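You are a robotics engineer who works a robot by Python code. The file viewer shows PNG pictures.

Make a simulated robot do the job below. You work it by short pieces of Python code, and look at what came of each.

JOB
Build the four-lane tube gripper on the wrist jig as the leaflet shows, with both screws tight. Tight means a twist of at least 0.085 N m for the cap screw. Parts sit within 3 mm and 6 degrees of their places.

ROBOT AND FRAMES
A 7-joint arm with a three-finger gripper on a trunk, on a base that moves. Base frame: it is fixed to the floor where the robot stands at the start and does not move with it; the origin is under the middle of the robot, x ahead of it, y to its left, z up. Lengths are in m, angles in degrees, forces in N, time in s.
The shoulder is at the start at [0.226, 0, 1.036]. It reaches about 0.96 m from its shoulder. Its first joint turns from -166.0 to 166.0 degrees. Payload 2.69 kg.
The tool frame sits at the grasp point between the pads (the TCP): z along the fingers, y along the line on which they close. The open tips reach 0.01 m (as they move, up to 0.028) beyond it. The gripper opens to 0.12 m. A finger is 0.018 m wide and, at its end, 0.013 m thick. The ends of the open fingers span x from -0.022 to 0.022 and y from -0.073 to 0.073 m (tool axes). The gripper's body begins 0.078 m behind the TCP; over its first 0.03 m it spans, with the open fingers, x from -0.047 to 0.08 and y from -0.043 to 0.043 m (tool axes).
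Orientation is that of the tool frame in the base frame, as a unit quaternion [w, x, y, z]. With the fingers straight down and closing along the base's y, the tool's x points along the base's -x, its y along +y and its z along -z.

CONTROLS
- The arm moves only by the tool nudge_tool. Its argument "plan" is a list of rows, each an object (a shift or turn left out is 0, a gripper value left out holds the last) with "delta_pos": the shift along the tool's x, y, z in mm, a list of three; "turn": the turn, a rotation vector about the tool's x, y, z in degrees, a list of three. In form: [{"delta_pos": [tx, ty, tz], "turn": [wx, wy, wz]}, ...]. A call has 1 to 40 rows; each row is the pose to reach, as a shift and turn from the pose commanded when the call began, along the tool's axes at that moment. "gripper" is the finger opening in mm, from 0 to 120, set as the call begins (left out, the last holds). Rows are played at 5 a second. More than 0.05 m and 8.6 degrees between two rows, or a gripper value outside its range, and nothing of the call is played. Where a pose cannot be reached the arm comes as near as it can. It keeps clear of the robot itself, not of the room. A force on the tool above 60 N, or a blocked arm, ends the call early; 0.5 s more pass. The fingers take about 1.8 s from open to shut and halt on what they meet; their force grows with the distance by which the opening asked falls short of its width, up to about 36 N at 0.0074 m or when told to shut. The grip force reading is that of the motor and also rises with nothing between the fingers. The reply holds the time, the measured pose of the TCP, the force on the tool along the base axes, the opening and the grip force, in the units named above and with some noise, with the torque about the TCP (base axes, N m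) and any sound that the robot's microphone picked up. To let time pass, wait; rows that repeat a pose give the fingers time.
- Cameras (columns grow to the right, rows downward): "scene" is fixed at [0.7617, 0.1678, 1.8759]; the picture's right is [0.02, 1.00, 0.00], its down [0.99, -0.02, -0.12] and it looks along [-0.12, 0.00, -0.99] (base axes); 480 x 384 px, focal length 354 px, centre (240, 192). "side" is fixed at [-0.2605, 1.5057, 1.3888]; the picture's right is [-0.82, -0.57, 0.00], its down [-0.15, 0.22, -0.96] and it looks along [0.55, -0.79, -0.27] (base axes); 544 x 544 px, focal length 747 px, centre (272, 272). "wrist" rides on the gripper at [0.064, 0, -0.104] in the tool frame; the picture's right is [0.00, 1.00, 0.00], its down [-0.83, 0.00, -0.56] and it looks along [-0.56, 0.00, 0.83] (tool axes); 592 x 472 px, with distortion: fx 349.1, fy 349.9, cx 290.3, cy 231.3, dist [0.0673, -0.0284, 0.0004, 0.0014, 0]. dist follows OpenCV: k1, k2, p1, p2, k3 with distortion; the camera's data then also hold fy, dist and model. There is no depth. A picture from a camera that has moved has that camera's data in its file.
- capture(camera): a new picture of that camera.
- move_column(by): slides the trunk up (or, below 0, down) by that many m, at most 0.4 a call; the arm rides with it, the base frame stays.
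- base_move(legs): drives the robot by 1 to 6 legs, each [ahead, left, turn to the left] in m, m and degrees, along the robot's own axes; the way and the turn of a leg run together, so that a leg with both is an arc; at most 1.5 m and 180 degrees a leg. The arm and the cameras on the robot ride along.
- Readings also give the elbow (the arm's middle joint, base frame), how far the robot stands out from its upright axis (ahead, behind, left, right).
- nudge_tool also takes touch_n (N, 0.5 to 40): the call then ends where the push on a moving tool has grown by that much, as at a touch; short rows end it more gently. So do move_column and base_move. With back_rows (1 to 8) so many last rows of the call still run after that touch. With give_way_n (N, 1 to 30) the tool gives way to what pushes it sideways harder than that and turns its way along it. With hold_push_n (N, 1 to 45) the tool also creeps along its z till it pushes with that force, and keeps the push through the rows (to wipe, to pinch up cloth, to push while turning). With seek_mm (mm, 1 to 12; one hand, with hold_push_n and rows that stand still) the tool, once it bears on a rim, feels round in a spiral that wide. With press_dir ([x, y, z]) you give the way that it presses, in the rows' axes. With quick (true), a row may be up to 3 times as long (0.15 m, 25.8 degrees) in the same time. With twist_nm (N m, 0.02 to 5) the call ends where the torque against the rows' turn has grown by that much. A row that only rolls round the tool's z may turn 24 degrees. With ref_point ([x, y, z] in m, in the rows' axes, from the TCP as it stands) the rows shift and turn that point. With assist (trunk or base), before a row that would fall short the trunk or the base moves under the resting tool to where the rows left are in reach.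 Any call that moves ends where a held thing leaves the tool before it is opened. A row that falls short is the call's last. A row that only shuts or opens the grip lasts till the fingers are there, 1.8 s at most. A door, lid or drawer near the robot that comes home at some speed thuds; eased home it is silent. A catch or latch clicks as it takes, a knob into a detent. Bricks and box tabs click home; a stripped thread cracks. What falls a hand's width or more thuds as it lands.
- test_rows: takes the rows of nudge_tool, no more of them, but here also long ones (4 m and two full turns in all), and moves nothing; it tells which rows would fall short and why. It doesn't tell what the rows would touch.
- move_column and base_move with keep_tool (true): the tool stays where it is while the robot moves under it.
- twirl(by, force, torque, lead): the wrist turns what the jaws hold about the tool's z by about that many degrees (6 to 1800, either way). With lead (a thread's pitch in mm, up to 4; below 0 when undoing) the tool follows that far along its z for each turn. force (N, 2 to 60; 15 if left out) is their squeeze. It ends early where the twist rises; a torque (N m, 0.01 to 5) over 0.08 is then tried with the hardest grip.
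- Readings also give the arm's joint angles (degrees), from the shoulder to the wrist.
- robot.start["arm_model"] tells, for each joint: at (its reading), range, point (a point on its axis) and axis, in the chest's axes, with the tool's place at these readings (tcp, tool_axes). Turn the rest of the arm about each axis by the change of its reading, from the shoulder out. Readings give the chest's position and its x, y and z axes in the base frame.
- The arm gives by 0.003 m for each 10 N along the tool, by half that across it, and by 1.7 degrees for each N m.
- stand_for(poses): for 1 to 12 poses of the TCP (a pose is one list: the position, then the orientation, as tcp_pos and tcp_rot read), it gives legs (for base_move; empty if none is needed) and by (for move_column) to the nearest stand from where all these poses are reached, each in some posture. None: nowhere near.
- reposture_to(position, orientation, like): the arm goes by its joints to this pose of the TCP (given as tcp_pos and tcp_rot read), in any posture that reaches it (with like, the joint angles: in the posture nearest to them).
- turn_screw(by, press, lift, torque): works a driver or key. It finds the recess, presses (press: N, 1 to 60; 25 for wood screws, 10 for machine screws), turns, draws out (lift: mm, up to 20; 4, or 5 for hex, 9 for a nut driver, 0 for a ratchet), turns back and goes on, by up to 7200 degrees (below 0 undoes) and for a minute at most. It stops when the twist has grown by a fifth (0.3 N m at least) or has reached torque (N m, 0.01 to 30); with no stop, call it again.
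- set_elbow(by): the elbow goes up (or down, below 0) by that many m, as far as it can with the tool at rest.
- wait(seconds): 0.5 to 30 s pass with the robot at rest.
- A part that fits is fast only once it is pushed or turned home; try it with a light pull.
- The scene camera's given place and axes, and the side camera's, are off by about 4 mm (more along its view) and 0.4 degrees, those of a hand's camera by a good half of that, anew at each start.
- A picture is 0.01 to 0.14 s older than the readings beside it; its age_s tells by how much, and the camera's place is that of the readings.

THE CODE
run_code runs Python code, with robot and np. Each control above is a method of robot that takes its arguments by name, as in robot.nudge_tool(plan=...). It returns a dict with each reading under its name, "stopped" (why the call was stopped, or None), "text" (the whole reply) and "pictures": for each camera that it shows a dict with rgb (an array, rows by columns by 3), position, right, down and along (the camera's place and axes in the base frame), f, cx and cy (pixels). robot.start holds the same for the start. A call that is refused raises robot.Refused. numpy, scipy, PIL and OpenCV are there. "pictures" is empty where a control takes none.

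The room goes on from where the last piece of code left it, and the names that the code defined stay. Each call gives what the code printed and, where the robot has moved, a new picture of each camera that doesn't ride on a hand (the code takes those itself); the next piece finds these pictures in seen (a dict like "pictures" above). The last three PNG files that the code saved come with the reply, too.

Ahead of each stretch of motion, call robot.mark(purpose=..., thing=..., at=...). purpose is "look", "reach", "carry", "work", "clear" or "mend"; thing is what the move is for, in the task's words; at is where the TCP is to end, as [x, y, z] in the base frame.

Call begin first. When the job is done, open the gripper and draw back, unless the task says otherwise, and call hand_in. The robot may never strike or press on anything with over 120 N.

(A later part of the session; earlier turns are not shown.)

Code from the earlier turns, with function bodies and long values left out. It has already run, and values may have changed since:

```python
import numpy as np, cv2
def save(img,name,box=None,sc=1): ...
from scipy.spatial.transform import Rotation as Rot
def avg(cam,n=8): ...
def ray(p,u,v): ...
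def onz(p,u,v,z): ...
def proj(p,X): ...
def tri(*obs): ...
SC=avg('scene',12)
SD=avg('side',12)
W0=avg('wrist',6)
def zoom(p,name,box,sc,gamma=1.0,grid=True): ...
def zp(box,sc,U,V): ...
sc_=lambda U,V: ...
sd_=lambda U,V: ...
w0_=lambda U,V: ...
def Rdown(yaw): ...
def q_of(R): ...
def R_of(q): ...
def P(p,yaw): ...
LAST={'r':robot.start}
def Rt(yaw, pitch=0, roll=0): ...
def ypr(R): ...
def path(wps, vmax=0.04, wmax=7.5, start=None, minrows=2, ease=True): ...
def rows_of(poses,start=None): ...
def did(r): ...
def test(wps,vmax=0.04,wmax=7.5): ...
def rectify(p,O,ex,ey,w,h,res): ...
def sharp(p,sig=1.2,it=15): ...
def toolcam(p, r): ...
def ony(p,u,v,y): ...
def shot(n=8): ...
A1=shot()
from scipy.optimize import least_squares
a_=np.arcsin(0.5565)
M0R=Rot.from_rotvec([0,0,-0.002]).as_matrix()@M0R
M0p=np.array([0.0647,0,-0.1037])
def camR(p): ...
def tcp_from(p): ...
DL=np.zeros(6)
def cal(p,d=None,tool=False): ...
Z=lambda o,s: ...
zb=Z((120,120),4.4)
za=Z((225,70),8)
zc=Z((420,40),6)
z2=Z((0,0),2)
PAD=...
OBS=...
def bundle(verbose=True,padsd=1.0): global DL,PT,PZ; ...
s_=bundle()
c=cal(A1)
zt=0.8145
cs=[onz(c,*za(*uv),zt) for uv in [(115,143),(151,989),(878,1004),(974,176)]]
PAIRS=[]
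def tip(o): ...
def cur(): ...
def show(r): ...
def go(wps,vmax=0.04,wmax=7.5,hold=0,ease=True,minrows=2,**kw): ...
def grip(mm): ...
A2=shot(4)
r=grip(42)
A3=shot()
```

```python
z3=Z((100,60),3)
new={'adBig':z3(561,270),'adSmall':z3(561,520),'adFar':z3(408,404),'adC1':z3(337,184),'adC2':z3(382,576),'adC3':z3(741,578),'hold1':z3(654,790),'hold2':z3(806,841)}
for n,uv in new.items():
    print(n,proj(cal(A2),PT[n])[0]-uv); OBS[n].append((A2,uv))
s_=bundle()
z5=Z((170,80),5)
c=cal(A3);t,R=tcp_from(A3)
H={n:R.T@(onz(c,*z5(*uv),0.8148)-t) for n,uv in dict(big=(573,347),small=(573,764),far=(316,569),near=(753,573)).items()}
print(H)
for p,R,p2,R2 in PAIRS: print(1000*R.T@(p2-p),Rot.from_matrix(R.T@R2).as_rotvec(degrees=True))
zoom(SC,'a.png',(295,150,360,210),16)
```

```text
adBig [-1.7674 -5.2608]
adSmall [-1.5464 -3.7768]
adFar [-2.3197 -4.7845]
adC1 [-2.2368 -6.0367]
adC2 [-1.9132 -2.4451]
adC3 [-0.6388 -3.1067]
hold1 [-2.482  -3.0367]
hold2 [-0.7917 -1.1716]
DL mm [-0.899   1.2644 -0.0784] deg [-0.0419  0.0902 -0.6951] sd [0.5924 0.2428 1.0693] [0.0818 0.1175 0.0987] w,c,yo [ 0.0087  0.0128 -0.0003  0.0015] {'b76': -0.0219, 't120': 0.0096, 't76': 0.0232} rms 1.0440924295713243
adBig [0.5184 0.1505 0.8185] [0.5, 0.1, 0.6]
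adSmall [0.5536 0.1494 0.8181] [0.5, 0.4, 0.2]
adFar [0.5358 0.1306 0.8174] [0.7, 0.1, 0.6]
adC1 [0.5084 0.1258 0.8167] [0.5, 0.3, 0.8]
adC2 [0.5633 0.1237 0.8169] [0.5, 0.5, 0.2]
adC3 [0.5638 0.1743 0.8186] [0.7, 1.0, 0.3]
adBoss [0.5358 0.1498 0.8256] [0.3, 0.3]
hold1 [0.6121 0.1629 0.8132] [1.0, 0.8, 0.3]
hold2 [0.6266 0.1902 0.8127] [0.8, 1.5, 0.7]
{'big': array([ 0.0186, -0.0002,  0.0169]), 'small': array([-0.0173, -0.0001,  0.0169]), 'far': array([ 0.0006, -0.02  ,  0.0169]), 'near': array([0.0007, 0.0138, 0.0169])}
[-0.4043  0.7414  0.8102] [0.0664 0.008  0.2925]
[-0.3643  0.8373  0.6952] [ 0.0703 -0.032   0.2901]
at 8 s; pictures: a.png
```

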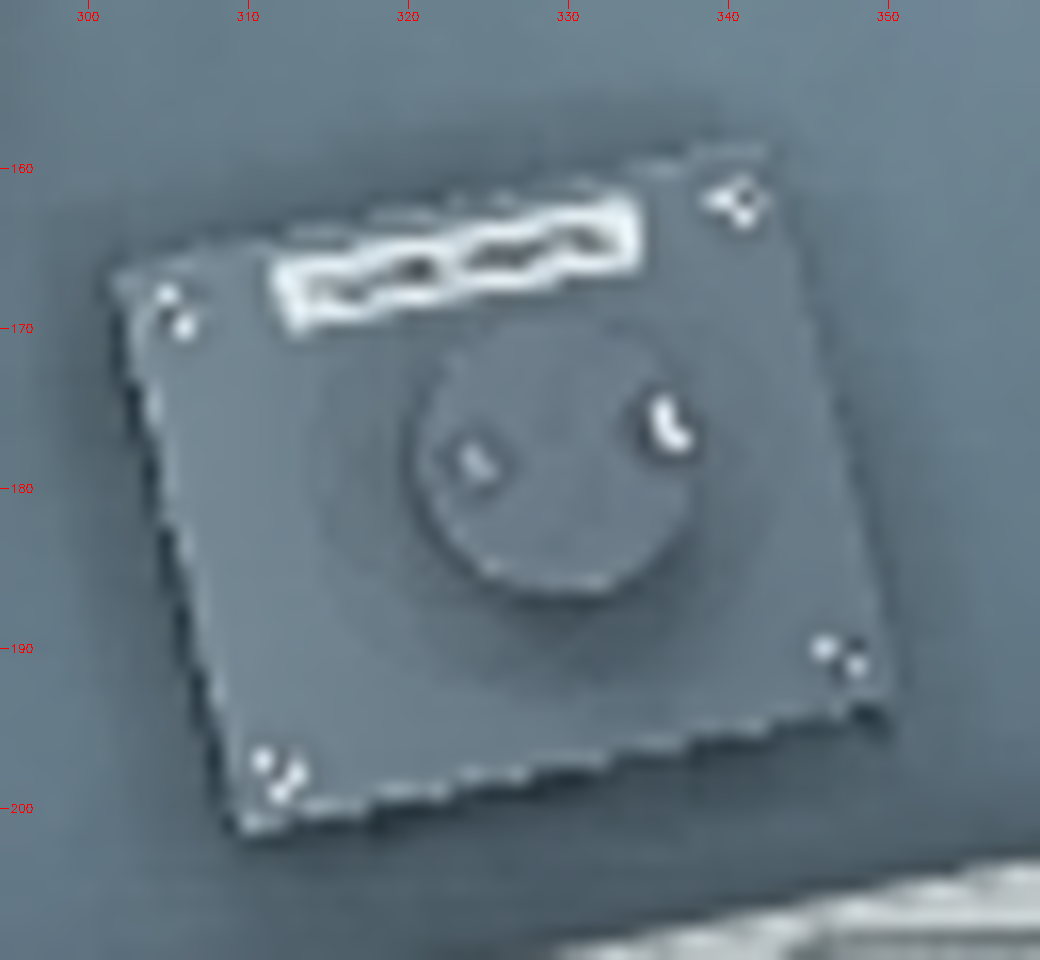

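```python
print(r['text'])
for p,R,p2,R2 in PAIRS: print(p2,ypr(R2))
W0['tcp'],W0['R']=np.array(robot.start['tcp_pos']),R_of(robot.start['tcp_rot'])
A2['tcp'],A2['R']=PAIRS[0][2:];A3['tcp'],A3['R']=PAIRS[1][2:]
print(A1['tcp'],ypr(A1['R']))
tcp_cam=tcp_from
def tcp_from(p): return np.array(p['tcp']),np.array(p['R'])
s_=bundle()
```

```text
t: 8.0
tcp_pos: [0.539, 0.15, 0.831]
tcp_rot: [0.001, 0.023, 1.0, 0.0]
wrist_force: [-0.8, 0.8, -0.6]
mean force: [0.03, 0.16, 0.25]
torque: [0.0, 0.01, -0.03]
opening: 0.0519
gripper_force: 34.4
joint angles: [41.3, 92.1, -85.9, 133.8, -85.8, 91.4, -84.8]
elbow: [0.5199, -0.2121, 1.0548]
joints allow a turn about the tool's z of: [260.0, -80.0]
trunk travel left (down, up): [-0.613, 0.0]
robot x, y, heading: [-0.001, 0.0002, 0.1]
stands out: [0.6, 0.306, 0.306, 0.306]
chest position: [0.1253, -0.0003, 1.038]
chest axes: [[1.0, 0.0, 0.0], [0.0, 1.0, 0.0], [0.0, 0.0, 1.0]]
[0.539  0.1499 0.8307] [-2.6351 -0.      0.    ]
[0.539 0.15  0.831] [-2.6351  0.1145  0.0026]
[0.536  0.1482 0.889 ] [-0.8032  0.3413  0.3462]
DL mm [-0.3838  2.007  -0.4515] deg [ 0.1246  0.014  -0.3897] sd [0.5843 0.221  1.0594] [0.0756 0.1088 0.0866] w,c,yo [ 0.0087  0.0129 -0.0001  0.0018] {'b76': -0.0219, 't120': 0.0096, 't76': 0.0233} rms 0.579297158711118
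adBig [0.5205 0.1515 0.8131] [0.4, 0.2, 0.2]
adSmall [0.5567 0.15   0.8134] [0.2, 0.0, 0.2]
adFar [0.538  0.1307 0.813 ] [0.3, 0.1, 0.2]
adC1 [0.5098 0.126  0.8121] [0.4, 0.1, 0.3]
adC2 [0.5661 0.1235 0.813 ] [0.0, 0.2, 0.2]
adC3 [0.5678 0.1758 0.8134] [0.4, 0.4, 0.3]
adBoss [0.5388 0.1509 0.8206] [0.0, 0.0]
hold1 [0.6164 0.1634 0.8093] [0.1, 0.2, 0.3]
hold2 [0.6319 0.1914 0.8084] [0.2, 0.3, 0.5]
at 8 s; pictures: none, as the robot has not moved
```

```python
def cur():
    r=LAST['r']; return np.array(r['tcp_pos'],float),R_of(r['tcp_rot'])
CMD=[np.array([0.5383,0.1498,0.8312]),Rt(-2.5,0.05,0.0)]
def show(r):
    p,R=cur()
    print('t',r['t'],'p',p,'ypr',ypr(R).round(2),'| p-cmd',((p-CMD[0])*1000).round(1),(ypr(R)-ypr(CMD[1])).round(2),'F',r['wrist_force'],'T',r['torque'],'open',r['opening'],'gf',r['gripper_force'],'\n   J',r['joint angles'],'elb',r['elbow'],'stopped:',r['stopped'])
    known=('t:','tcp_','wrist_force','torque:','opening','gripper_force','joint angles','elbow','trunk travel','robot x','stands out','chest')
    ex=[l for l in r['text'].split('\n') if not l.startswith(known)]
    if ex: print('   ',ex)
def go(wps,vmax=0.04,wmax=7.5,hold=0,ease=True,minrows=2,base='cmd',**kw):
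    st=tuple(CMD) if base=='cmd' else cur()
    poses,y=path(wps,vmax,wmax,start=st,ease=ease,minrows=minrows)
    poses+= [poses[-1]]*hold
    r=robot.nudge_tool(plan=rows_of(poses,st),**kw); LAST['yaw']=y
    LAST['r']=r
    if r['stopped'] or 'hold_push_n' in kw or 'give_way_n' in kw: CMD[:]=cur()
    else:
        p,R=poses[-1]; D=CMD[1]@st[1].T
        CMD[:]=[CMD[0]+D@(p-st[0]),D@R]
    return did(r)
def test(wps,vmax=0.04,wmax=7.5):
    st=tuple(CMD);poses,y=path(wps,vmax,wmax,start=st); r=robot.test_rows(plan=rows_of(poses,st)); print(len(poses),'rows:',r['text']); return 'every row' in r['text']
def shot(n=8):
    acc=None
    for i in range(n):
        p=robot.capture(camera='wrist')['pictures']['wrist']
        acc=p['rgb'].astype(float) if acc is None else acc+p['rgb']
    q=dict(p);q['rgb']=acc/n;q['raw']=acc/n
    q['tcp'],q['R']=cur(); q['open']=LAST['r']['opening'];q['cmd']=tuple(CMD);q['camtcp']=tcp_cam(p)
    print('cam-derived minus reading',((q['camtcp'][0]-q['tcp'])*1000).round(1),(ypr(q['camtcp'][1])-ypr(q['R'])).round(2))
    return sharp(q,1.2,15)
w=[((0.542,0.16,0.885),-6),((0.58,0.28,0.94),-45),((0.615,0.398,0.93),-80)]
if test(w):
    robot.mark(purpose='carry',thing='gold adapter plate',at=[0.608,0.438,0.879])
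    r=go(w)
    J1=shot()
    zoom(J1,'a.png',(120,0,460,270),4.2)
```

```text
14 rows: every row is in reach
t 11.3 p [0.6159 0.3988 0.9312] ypr [-79.86   0.1    0.23] | p-cmd [0.9 0.8 1.2] [0.14 0.1  0.23] F [-0.2, 0.1, -1.6] T [-0.01, 0.01, 0.02] open 0.0519 gf 33.8 
   J [-1.0, 108.0, -90.2, 86.7, -72.2, 90.8, -12.3] elb [0.5658, 0.0403, 1.151] stopped: None
    ["joints allow a turn about the tool's z of: [190.0, -160.0]"]
cam-derived minus reading [-2.  -1.1 -0.8] [ 0.09 -0.04 -0.1 ]
at 11 s; pictures: scene, side, a.png
```

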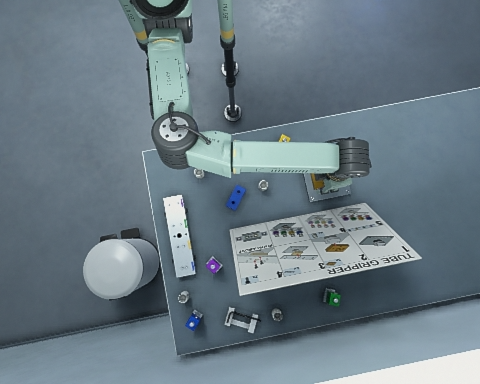

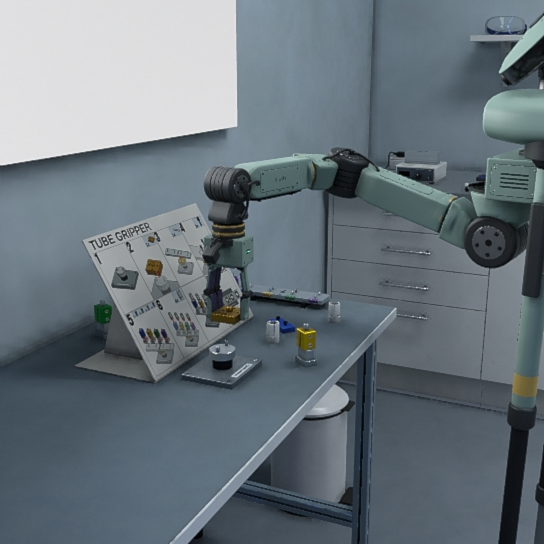

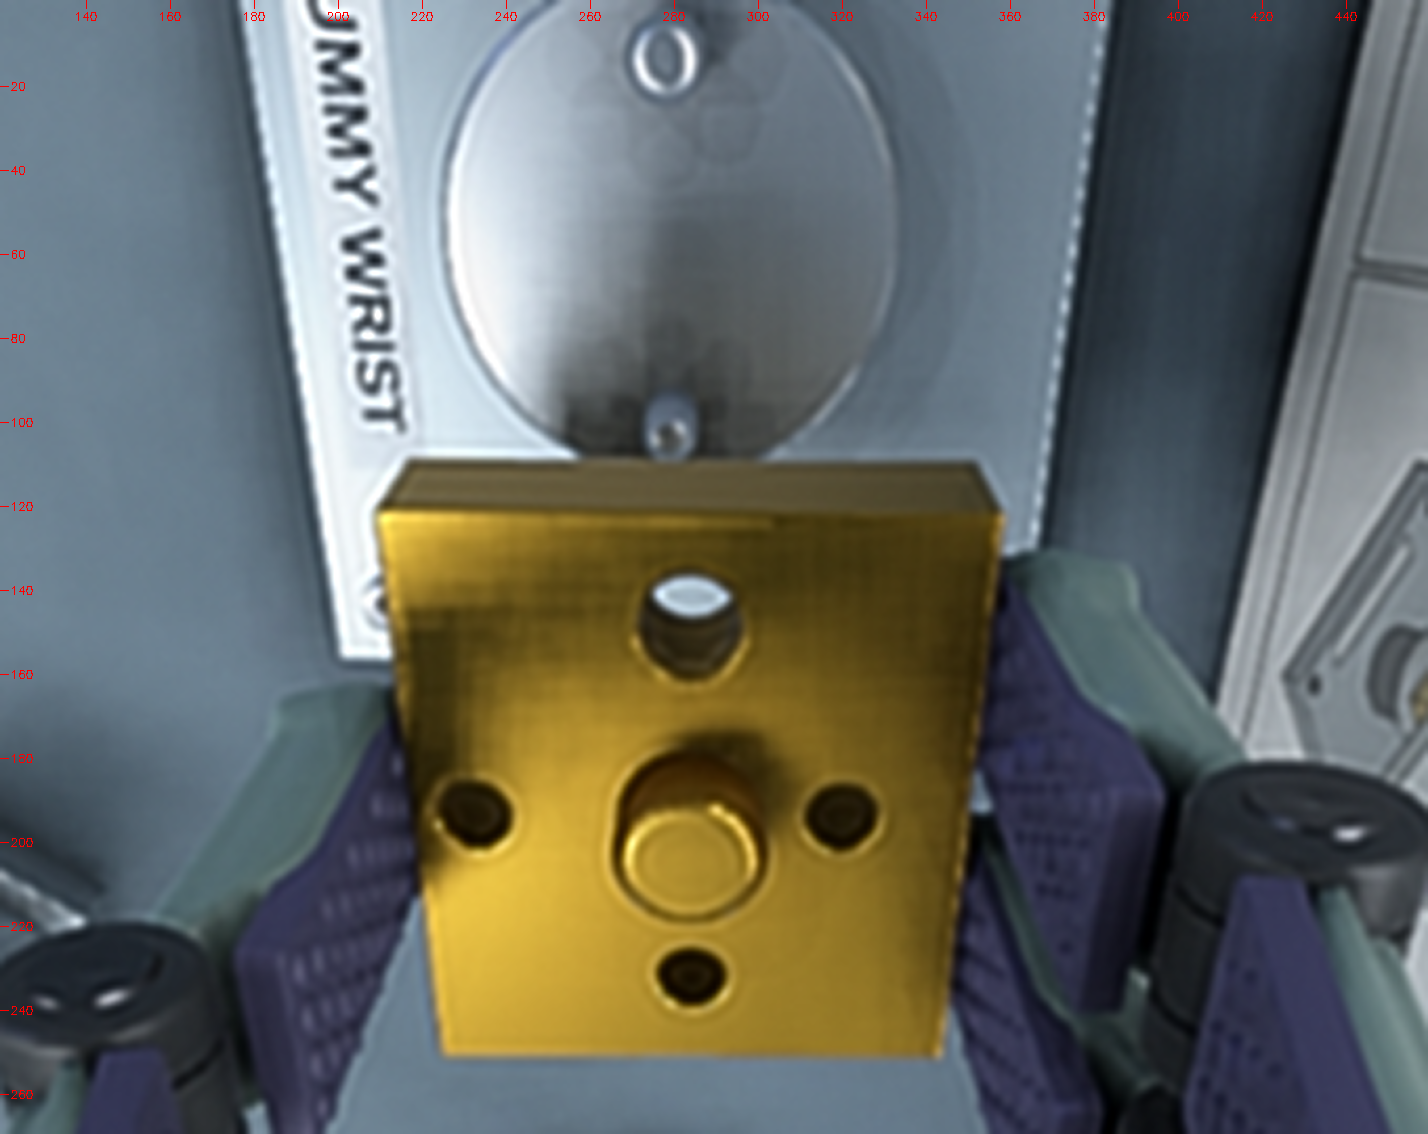

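```python
zoom(J1,'a.png',(215,0,345,125),10)
W0['cmd']=(W0['tcp'],W0['R']);W0['camtcp']=tcp_cam(W0)
A1['cmd']=(np.array([0.5372,0.1476,0.8892]),Rt(-1.0,0.37,0.17));A1['camtcp']=tcp_cam(A1)
for q in (A2,A3): q['cmd']=(np.array([0.5383,0.1498,0.8312]),Rt(-2.5,0.05,0.0));q['camtcp']=tcp_cam(q)
WTS=[0.5,0.25,0.25]
def tcp_from(p):
    L=[p['cmd'],(p['tcp'],p['R']),p['camtcp']]
    return sum(w*np.array(l[0]) for w,l in zip(WTS,L)),Rot.from_matrix([l[1] for l in L]).mean(WTS).as_matrix()
for WTS in ([1,0,0],[0,1,0],[0,0,1],[.5,.25,.25]):
    s_=bundle('adBig')
c=cal(J1)
zj=Z((120,0),4.2)
for z in (0.85,0.855,0.86):
    a,b=onz(c,*zj(665,58),z),onz(c,*zj(668,435),z);print(z,a,b,np.linalg.norm(a-b),(a+b)/2,np.degrees(np.arctan2(*(a-b)[1::-1])))
print(tri((c,*zj(665,58)),(SD,*zp((170,270),6,287,462))),tri((c,*zj(668,435)),(SD,*zp((170,270),6,338,424))))
```

```text
DL mm [-0.9587  2.8629 -0.8281] deg [0.26   0.3524 0.0647] sd [0.6019 0.2294 1.0816] [0.0819 0.119  0.0893] w,c,yo [ 0.0087  0.0128 -0.      0.0018] {'b76': -0.022, 't120': 0.0096, 't76': 0.0235} rms 0.8991125651247298
adBig [0.5211 0.1513 0.811 ] [0.4, 0.2, 0.5]
DL mm [-0.3838  2.007  -0.4515] deg [ 0.1246  0.014  -0.3897] sd [0.5843 0.221  1.0594] [0.0756 0.1088 0.0866] w,c,yo [ 0.0087  0.0129 -0.0001  0.0018] {'b76': -0.0219, 't120': 0.0096, 't76': 0.0233} rms 0.5792971589321214
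adBig [0.5205 0.1515 0.8131] [0.4, 0.2, 0.2]
DL mm [-0.899   1.2644 -0.0784] deg [-0.0419  0.0902 -0.6951] sd [0.5924 0.2428 1.0693] [0.0818 0.1175 0.0987] w,c,yo [ 0.0087  0.0128 -0.0003  0.0015] {'b76': -0.0219, 't120': 0.0096, 't76': 0.0232} rms 1.0440924203668986
adBig [0.5184 0.1505 0.8185] [0.5, 0.1, 0.6]
DL mm [-0.835   2.2456 -0.4952] deg [ 0.1468  0.2081 -0.2365] sd [0.5858 0.2134 1.0647] [0.0753 0.1091 0.0831] w,c,yo [ 0.0087  0.0128 -0.0001  0.0017] {'b76': -0.0219, 't120': 0.0096, 't76': 0.0234} rms 0.5714677386666984
adBig [0.5203 0.1512 0.8134] [0.2, 0.1, 0.2]
0.85 [0.6014 0.4533 0.85  ] [0.6079 0.4162 0.85  ] 0.03765767164495644 [0.6047 0.4347 0.85  ] 99.83791160796751
0.855 [0.6016 0.4535 0.855 ] [0.6078 0.4174 0.855 ] 0.036637390345480095 [0.6047 0.4355 0.855 ] 99.8379116079675
0.86 [0.6017 0.4537 0.86  ] [0.6078 0.4186 0.86  ] 0.0356171090460037 [0.6047 0.4362 0.86  ] 99.83791160796748
(array([0.603 , 0.4549, 0.8611]), [1.7, 1.7]) (array([0.6091, 0.4206, 0.8624]), [1.9, 1.9])
at 11 s; pictures: a.png
```

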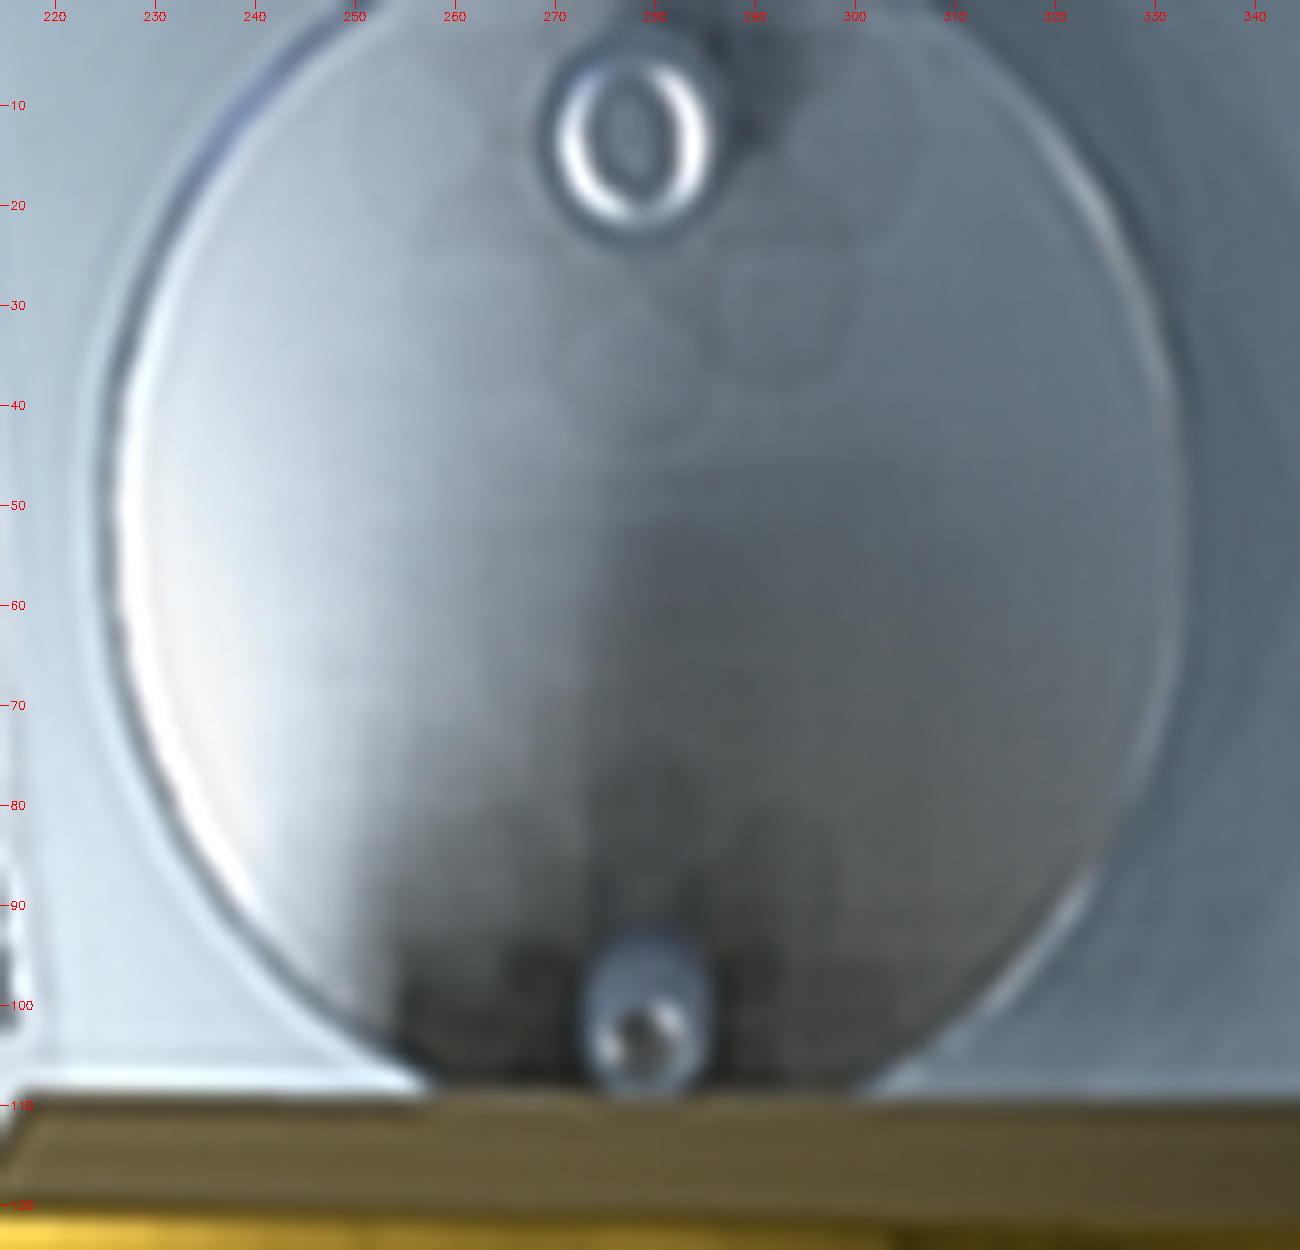

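```python
def fitplanar(c,model,uvs,x0,fixz=None):
    # level rigid model (N x 3) with centre x,y,z and yaw(deg) in camera c's frame
    model=np.array(model,float);uvs=np.array(uvs,float)
    def X(x):
        z=x[2] if fixz is None else fixz
        return np.array([x[0],x[1],z])+model@Rot.from_euler('z',x[3],degrees=True).as_matrix().T
    s=least_squares(lambda x:np.r_[(proj(c,X(x))-uvs).ravel(),0 if fixz is None else x[2]-fixz],x0,x_scale=[.001,.001,.001,1])
    return s.x,float(np.sqrt(np.mean(s.fun**2)))
tc=cal(J1,tool=True)
mod=[(.018,0,0),(-.018,0,0),(0,-.02,0),(0,.014,0),(.028,-.026,0),(.028,.026,0),(-.028,-.026,0),(-.028,.026,0)]
uv=[z5(573,347),z5(573,764),z5(316,569),z5(753,573),z5(197,202),z5(949,212),z5(277,857),z5(873,862)]
h,e=fitplanar(tc,mod,uv,[0,0,.017,0]);print(h,e)
zj2=Z((215,0),10)
jg,e=fitplanar(cal(J1),[(.018,0,0),(-.018,0,0)],[zj2(633,138),zj2(641,1042)],[.6,.43,.86,100]);print(jg,e)
yaw=jg[3]-180+h[3]
pos=jg[:3]-Rt(yaw)@np.array([h[0],h[1],h[2]+0.014]);print(pos,yaw)
r=go([(pos+[0.001,-0.006,0.022],yaw),(pos+[0,0,0.004],yaw)],vmax=0.02)
J2=shot()
zoom(J2,'a.png',(170,60,400,270),5)
zoom(avg('side',6),'b.png',(190,300,260,380),12,0.7)
```

```text
[ 0.0003 -0.0001  0.0179  0.1624] 0.22408546259496673
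[ 0.6047  0.436   0.8595 99.8964] 1.0099959473975105e-13
[0.6049 0.4357 0.8914] -79.94121821208209
t 12.7 p [0.6054 0.4361 0.8946] ypr [-79.77   0.1    0.23] | p-cmd [ 0.5  0.4 -0.8] [0.17 0.1  0.23] F [0.6, 0.0, -1.6] T [0.05, 0.0, 0.02] open 0.0519 gf 34.0 
   J [-6.9, 105.2, -93.5, 83.3, -74.6, 88.4, -10.8] elb [0.564, 0.0767, 1.1278] stopped: None
    ["joints allow a turn about the tool's z of: [190.0, -160.0]"]
cam-derived minus reading [-1.  -0.5 -0.4] [ 0.24 -0.06 -0.03]
at 13 s; pictures: scene, side, a.png, b.png
```

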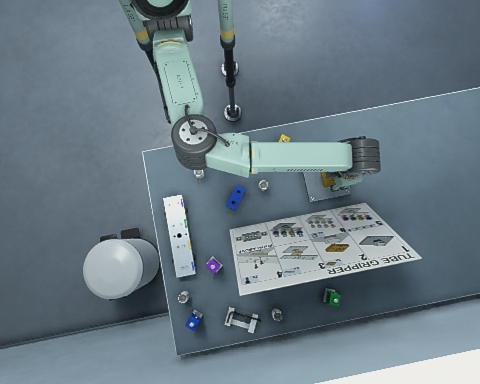

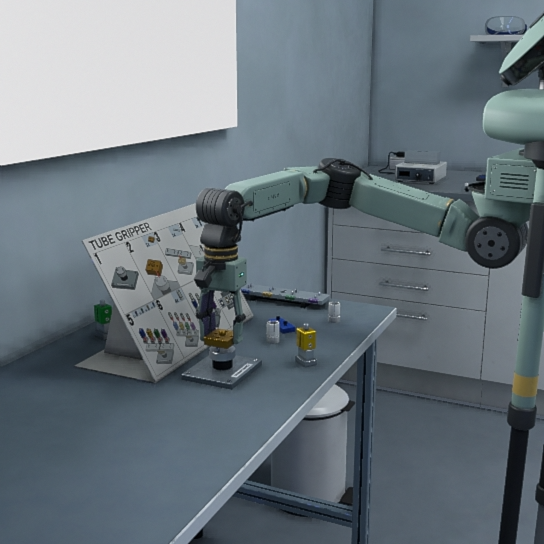

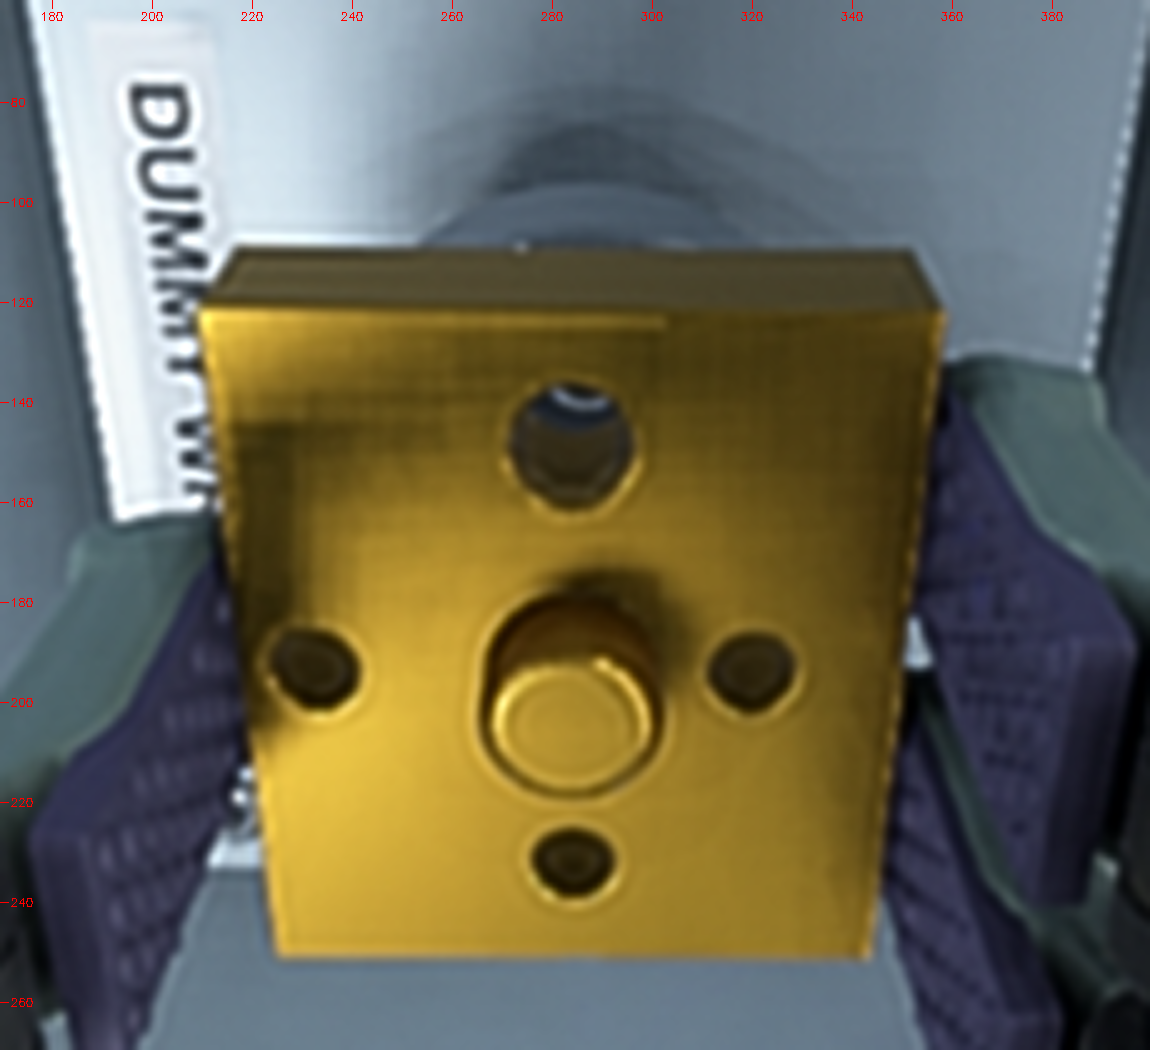

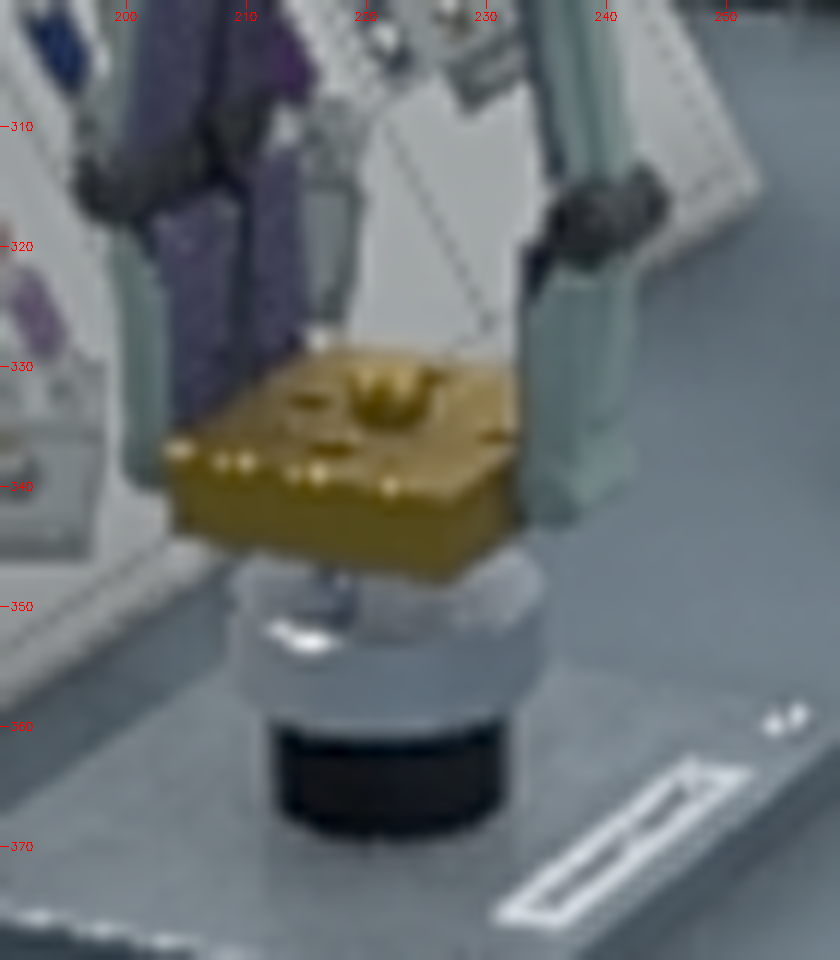

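```python
print(proj(tc,[[h[0]+.018,h[1],h[2]+.014+0.0035]]))
p=CMD[0]+CMD[1]@np.array([0,0.0005,0])
r=go([(np.r_[p[:2],0.874],yaw)],vmax=0.003,ease=False,touch_n=8)
J3=shot()
zoom(J3,'a.png',(170,60,400,270),4)
zoom(avg('side',6),'b.png',(190,300,260,380),10,0.7)
```

```text
[[284.7969 133.5689]]
t 14.8 p [0.6067 0.4369 0.8809] ypr [-79.77   0.19   0.31] | p-cmd [0. 0. 0.] [0. 0. 0.] F [0.4, -0.2, -1.4] T [0.0, 0.0, 0.03] open 0.0519 gf 34.6 
   J [-6.9, 104.3, -94.3, 83.7, -75.5, 87.4, -10.6] elb [0.5699, 0.0787, 1.125] stopped: stopped in row 8: the force on the tool changed by as much as was asked; the commanded pose now lies on the row's line, as far along as the tool got
    ["joints allow a turn about the tool's z of: [190.0, -160.0]", "stopped in row 8: the force on the tool changed by as much as was asked; the commanded pose now lies on the row's line, as far along as the tool got"]
cam-derived minus reading [-2.  -2.2  0.2] [ 0.14 -0.1  -0.11]
at 15 s; pictures: scene, side, a.png, b.png
```

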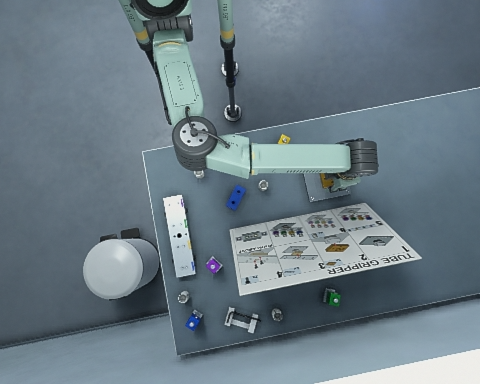

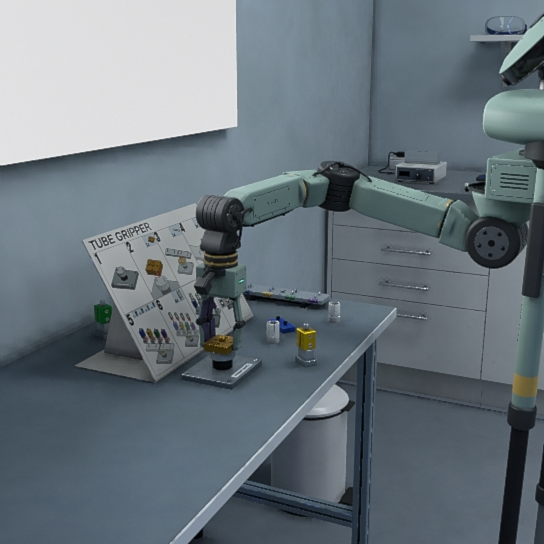

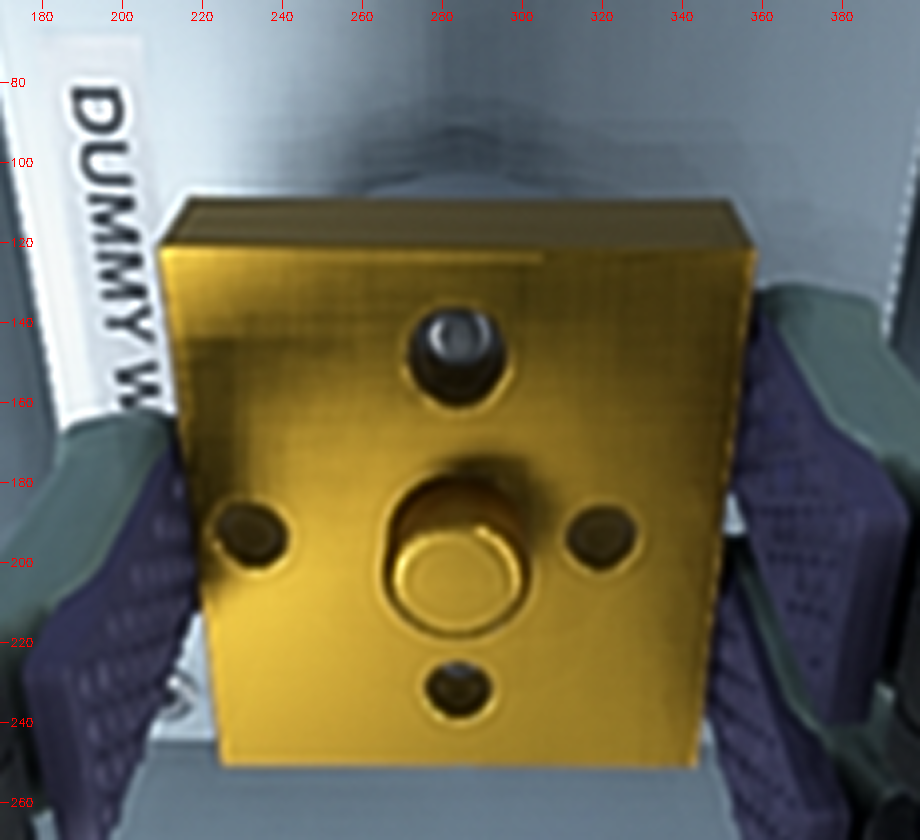

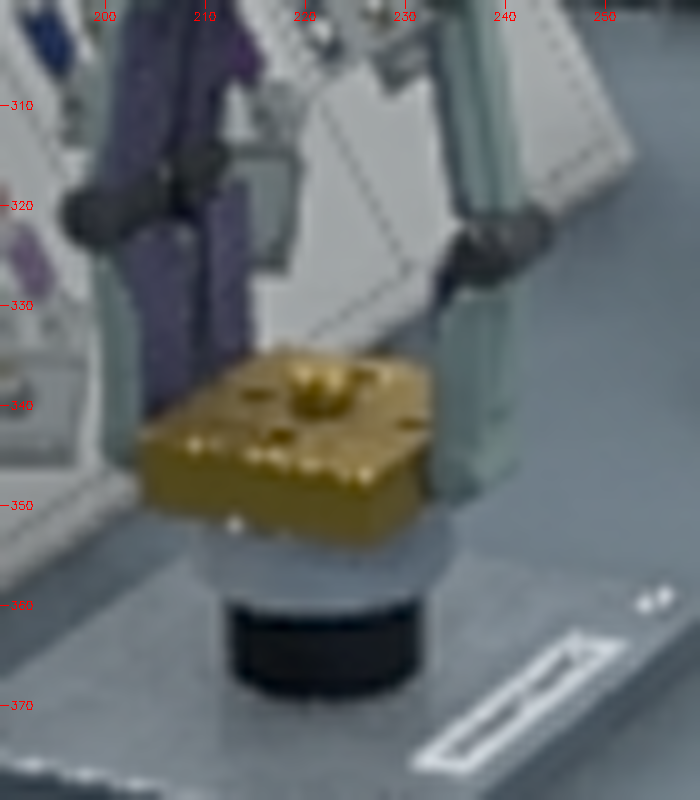

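```python
CMD[:]=[np.r_[p[:2],0.881],Rt(yaw)]
def go(wps,vmax=0.04,wmax=7.5,hold=0,ease=True,minrows=2,base='cmd',**kw):
    st=tuple(CMD) if base=='cmd' else cur()
    poses,y=path(wps,vmax,wmax,start=st,ease=ease,minrows=minrows)
    poses+= [poses[-1]]*hold
    r=robot.nudge_tool(plan=rows_of(poses,st),**kw); LAST['yaw']=y
    LAST['r']=r
    if 'give_way_n' in kw or 'seek_mm' in kw or (r['stopped'] and 'row\'s line' not in r['stopped']): CMD[:]=cur()
    elif r['stopped']:
        Pp=np.array([st[0]]+[q[0] for q in poses]);k=np.linspace(0,len(Pp)-1,2000)
        L=np.stack([np.interp(k,np.arange(len(Pp)),Pp[:,i]) for i in range(3)],1);j=np.argmin(np.linalg.norm(L-cur()[0],axis=1))
        CMD[:]=[L[j],([st]+poses)[int(round(k[j]))][1]]
    else:
        p,R=poses[-1]; D=CMD[1]@st[1].T
        CMD[:]=[CMD[0]+D@(p-st[0]),D@R]
    return did(r)
def press(F,n=6,**kw):
    r=robot.nudge_tool(plan=[{'delta_pos':[0,0,0]}]*n,hold_push_n=F,**kw);LAST['r']=r
    p,R=cur()
    if 'seek_mm' in kw: CMD[:]=[p,R]
    else: CMD[0]=np.r_[CMD[0][:2],p[2]-0.0003*max(0,r['wrist_force'][2])]
    return did(r)
robot.mark(purpose='work',thing='gold adapter plate',at=[0.605,0.436,0.879])
r=press(20)
J4=shot()
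zoom(J4,'a.png',(170,60,400,270),4)
zoom(avg('side',6),'b.png',(190,300,260,380),10,0.7)
```

```text
t 16.2 p [0.6045 0.4352 0.8817] ypr [-79.77   0.03   0.32] | p-cmd [-0.9 -0.6  5.2] [0.17 0.03 0.32] F [1.0, -1.0, 17.2] T [-0.25, 0.04, 0.02] open 0.0519 gf 34.1 
   J [-7.0, 104.1, -94.5, 83.5, -75.7, 87.4, -10.5] elb [0.571, 0.0773, 1.1243] stopped: None
    ['mean force: [0.77, -0.76, 14.29]', "joints allow a turn about the tool's z of: [190.0, -160.0]"]
cam-derived minus reading [-1.4  0.4 -0.2] [ 0.07  0.01 -0.06]
at 16 s; pictures: scene, side, a.png, b.png
```

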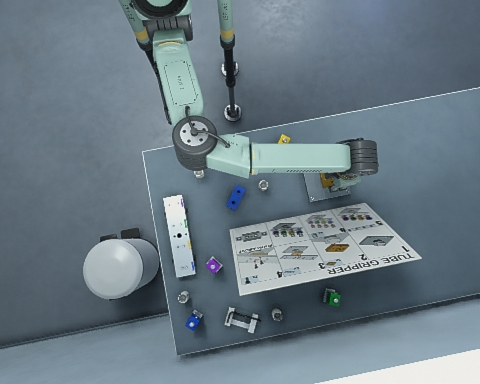

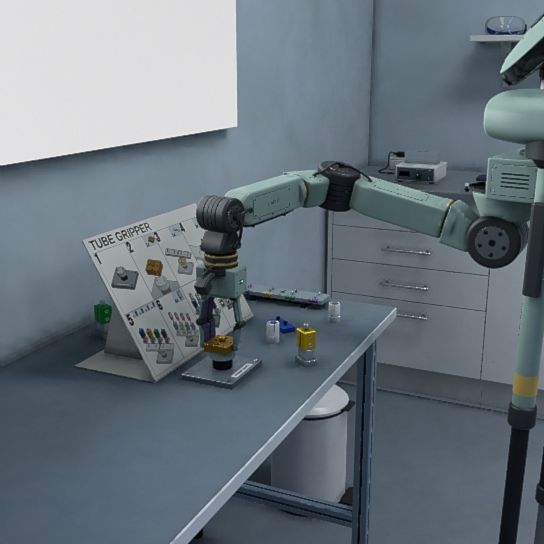

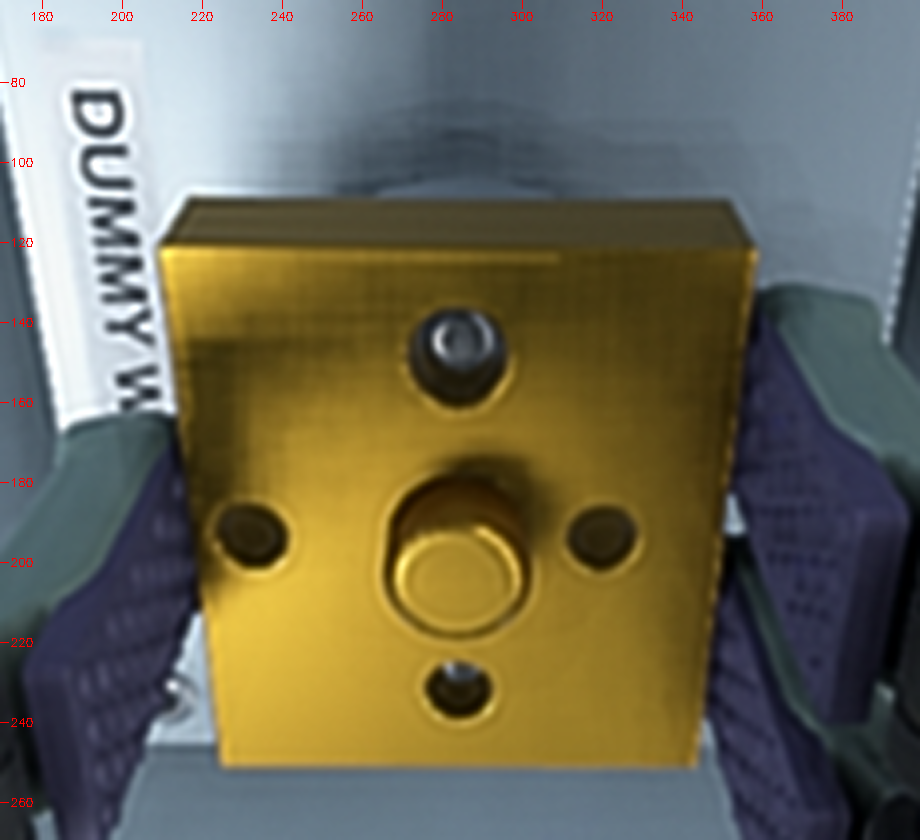

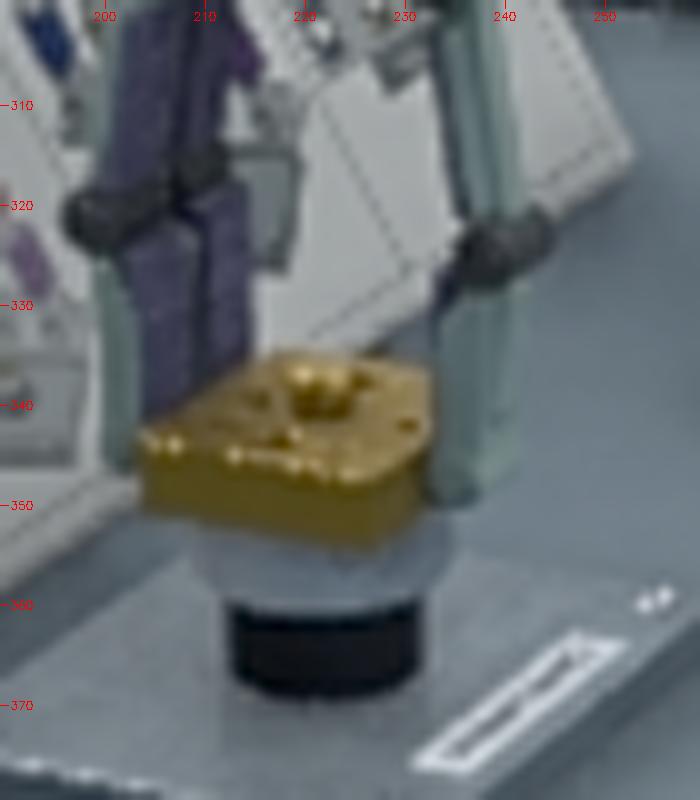

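```python
def go(wps,vmax=0.04,wmax=7.5,hold=0,ease=True,minrows=2,pre=None,**kw):
    st=tuple(CMD);pre=pre or []
    poses,y=path(wps,vmax,wmax,start=pre[-1] if pre else st,ease=ease,minrows=minrows)
    poses=pre+poses+[poses[-1]]*hold
    r=robot.nudge_tool(plan=rows_of(poses,st),**kw); LAST['yaw']=y
    LAST['r']=r
    if 'give_way_n' in kw or 'seek_mm' in kw or (r['stopped'] and 'row\'s line' not in r['stopped']): CMD[:]=cur()
    elif r['stopped']:
        Pp=np.array([st[0]]+[q[0] for q in poses]);k=np.linspace(0,len(Pp)-1,2000)
        L=np.stack([np.interp(k,np.arange(len(Pp)),Pp[:,i]) for i in range(3)],1);j=np.argmin(np.linalg.norm(L-cur()[0],axis=1))
        CMD[:]=[L[j],([st]+poses)[int(round(k[j]))][1]]
    else: CMD[:]=poses[-1]
    return did(r)
def release(mm,F=None):
    # ease the push and open the fingers in place
    F=max(0,LAST['r']['wrist_force'][2]) if F is None else F
    q=(CMD[0]+[0,0,0.0003*F],CMD[1])
    r=robot.nudge_tool(plan=rows_of([q]*3,tuple(CMD)),gripper=mm);CMD[:]=q
    return did(r)
zs=Z((130,120),5)
cs=[onz(SC,*zs(*uv),0.828) for uv in [(166,391),(260,374),(328,768),(232,787)]];print(np.array(cs),np.mean(cs,0),np.degrees(np.arctan2(*(cs[2]+cs[3]-cs[0]-cs[1])[1::-1])))
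c0=cal(W0);cs=[onz(c0,*z2(*uv),0.828) for uv in [(696,390),(788,376),(790,638),(718,646)]];print(np.array(cs),np.mean(cs,0),np.degrees(np.arctan2(*(cs[2]+cs[3]-cs[0]-cs[1])[1::-1])))
w=[((0.607,0.43,0.925),-82),((0.66,0.2,0.95),-125),((0.765,-0.008,0.915),-172)]
if test(w):
    robot.mark(purpose='clear',thing='gold adapter plate',at=[0.607,0.43,0.925])
    r=release(72)
    robot.mark(purpose='reach',thing='lane bar',at=[0.765,-0.008,0.846])
    r=go(w)
    B1=shot()
    zoom(B1,'a.png',(0,0,592,472),2.5)
```

```text
[[ 0.6512 -0.0601  0.828 ]
 [ 0.6422 -0.0041  0.828 ]
 [ 0.8735  0.0349  0.828 ]
 [ 0.8831 -0.0209  0.828 ]] [ 0.7625 -0.0126  0.828 ] 9.579642988218035
[[ 0.6516 -0.0582  0.828 ]
 [ 0.6418 -0.0036  0.828 ]
 [ 0.8689  0.0358  0.828 ]
 [ 0.8791 -0.0191  0.828 ]] [ 0.7604 -0.0113  0.828 ] 9.805297049096879
16 rows: every row is in reach
t 17.9 p [0.6056 0.4359 0.8754] ypr [-79.86  -0.03  -0.32] | p-cmd [ 0.2  0.1 -6.3] [ 0.08 -0.03 -0.32] F [-0.4, 1.0, 0.1] T [0.0, 0.0, 0.01] open 0.0717 gf 0.1 
   J [-6.9, 103.6, -94.7, 83.8, -75.7, 87.0, -10.5] elb [0.5708, 0.0768, 1.1185] stopped: None
    ['mean force: [-0.09, 0.02, -0.19]', "joints allow a turn about the tool's z of: [190.0, -160.0]"]
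t 21.6 p [ 0.7652 -0.0061  0.9076] ypr [-172.09   -0.      0.  ] | p-cmd [ 0.2  1.9 -7.4] [-0.09  0.    0.  ] F [-0.8, 0.1, 0.5] T [0.02, -0.04, 0.01] open 0.0717 gf 0.0 
   J [48.0, 107.6, -91.5, 92.4, -72.5, 87.8, 35.8] elb [0.4832, -0.2308, 1.1464] stopped: None
    ["joints allow a turn about the tool's z of: [140.0, -210.0]"]
cam-derived minus reading [-0.5 -0.1  0.4] [ 0.31 -0.02 -0.14]
at 22 s; pictures: scene, side, a.png
```

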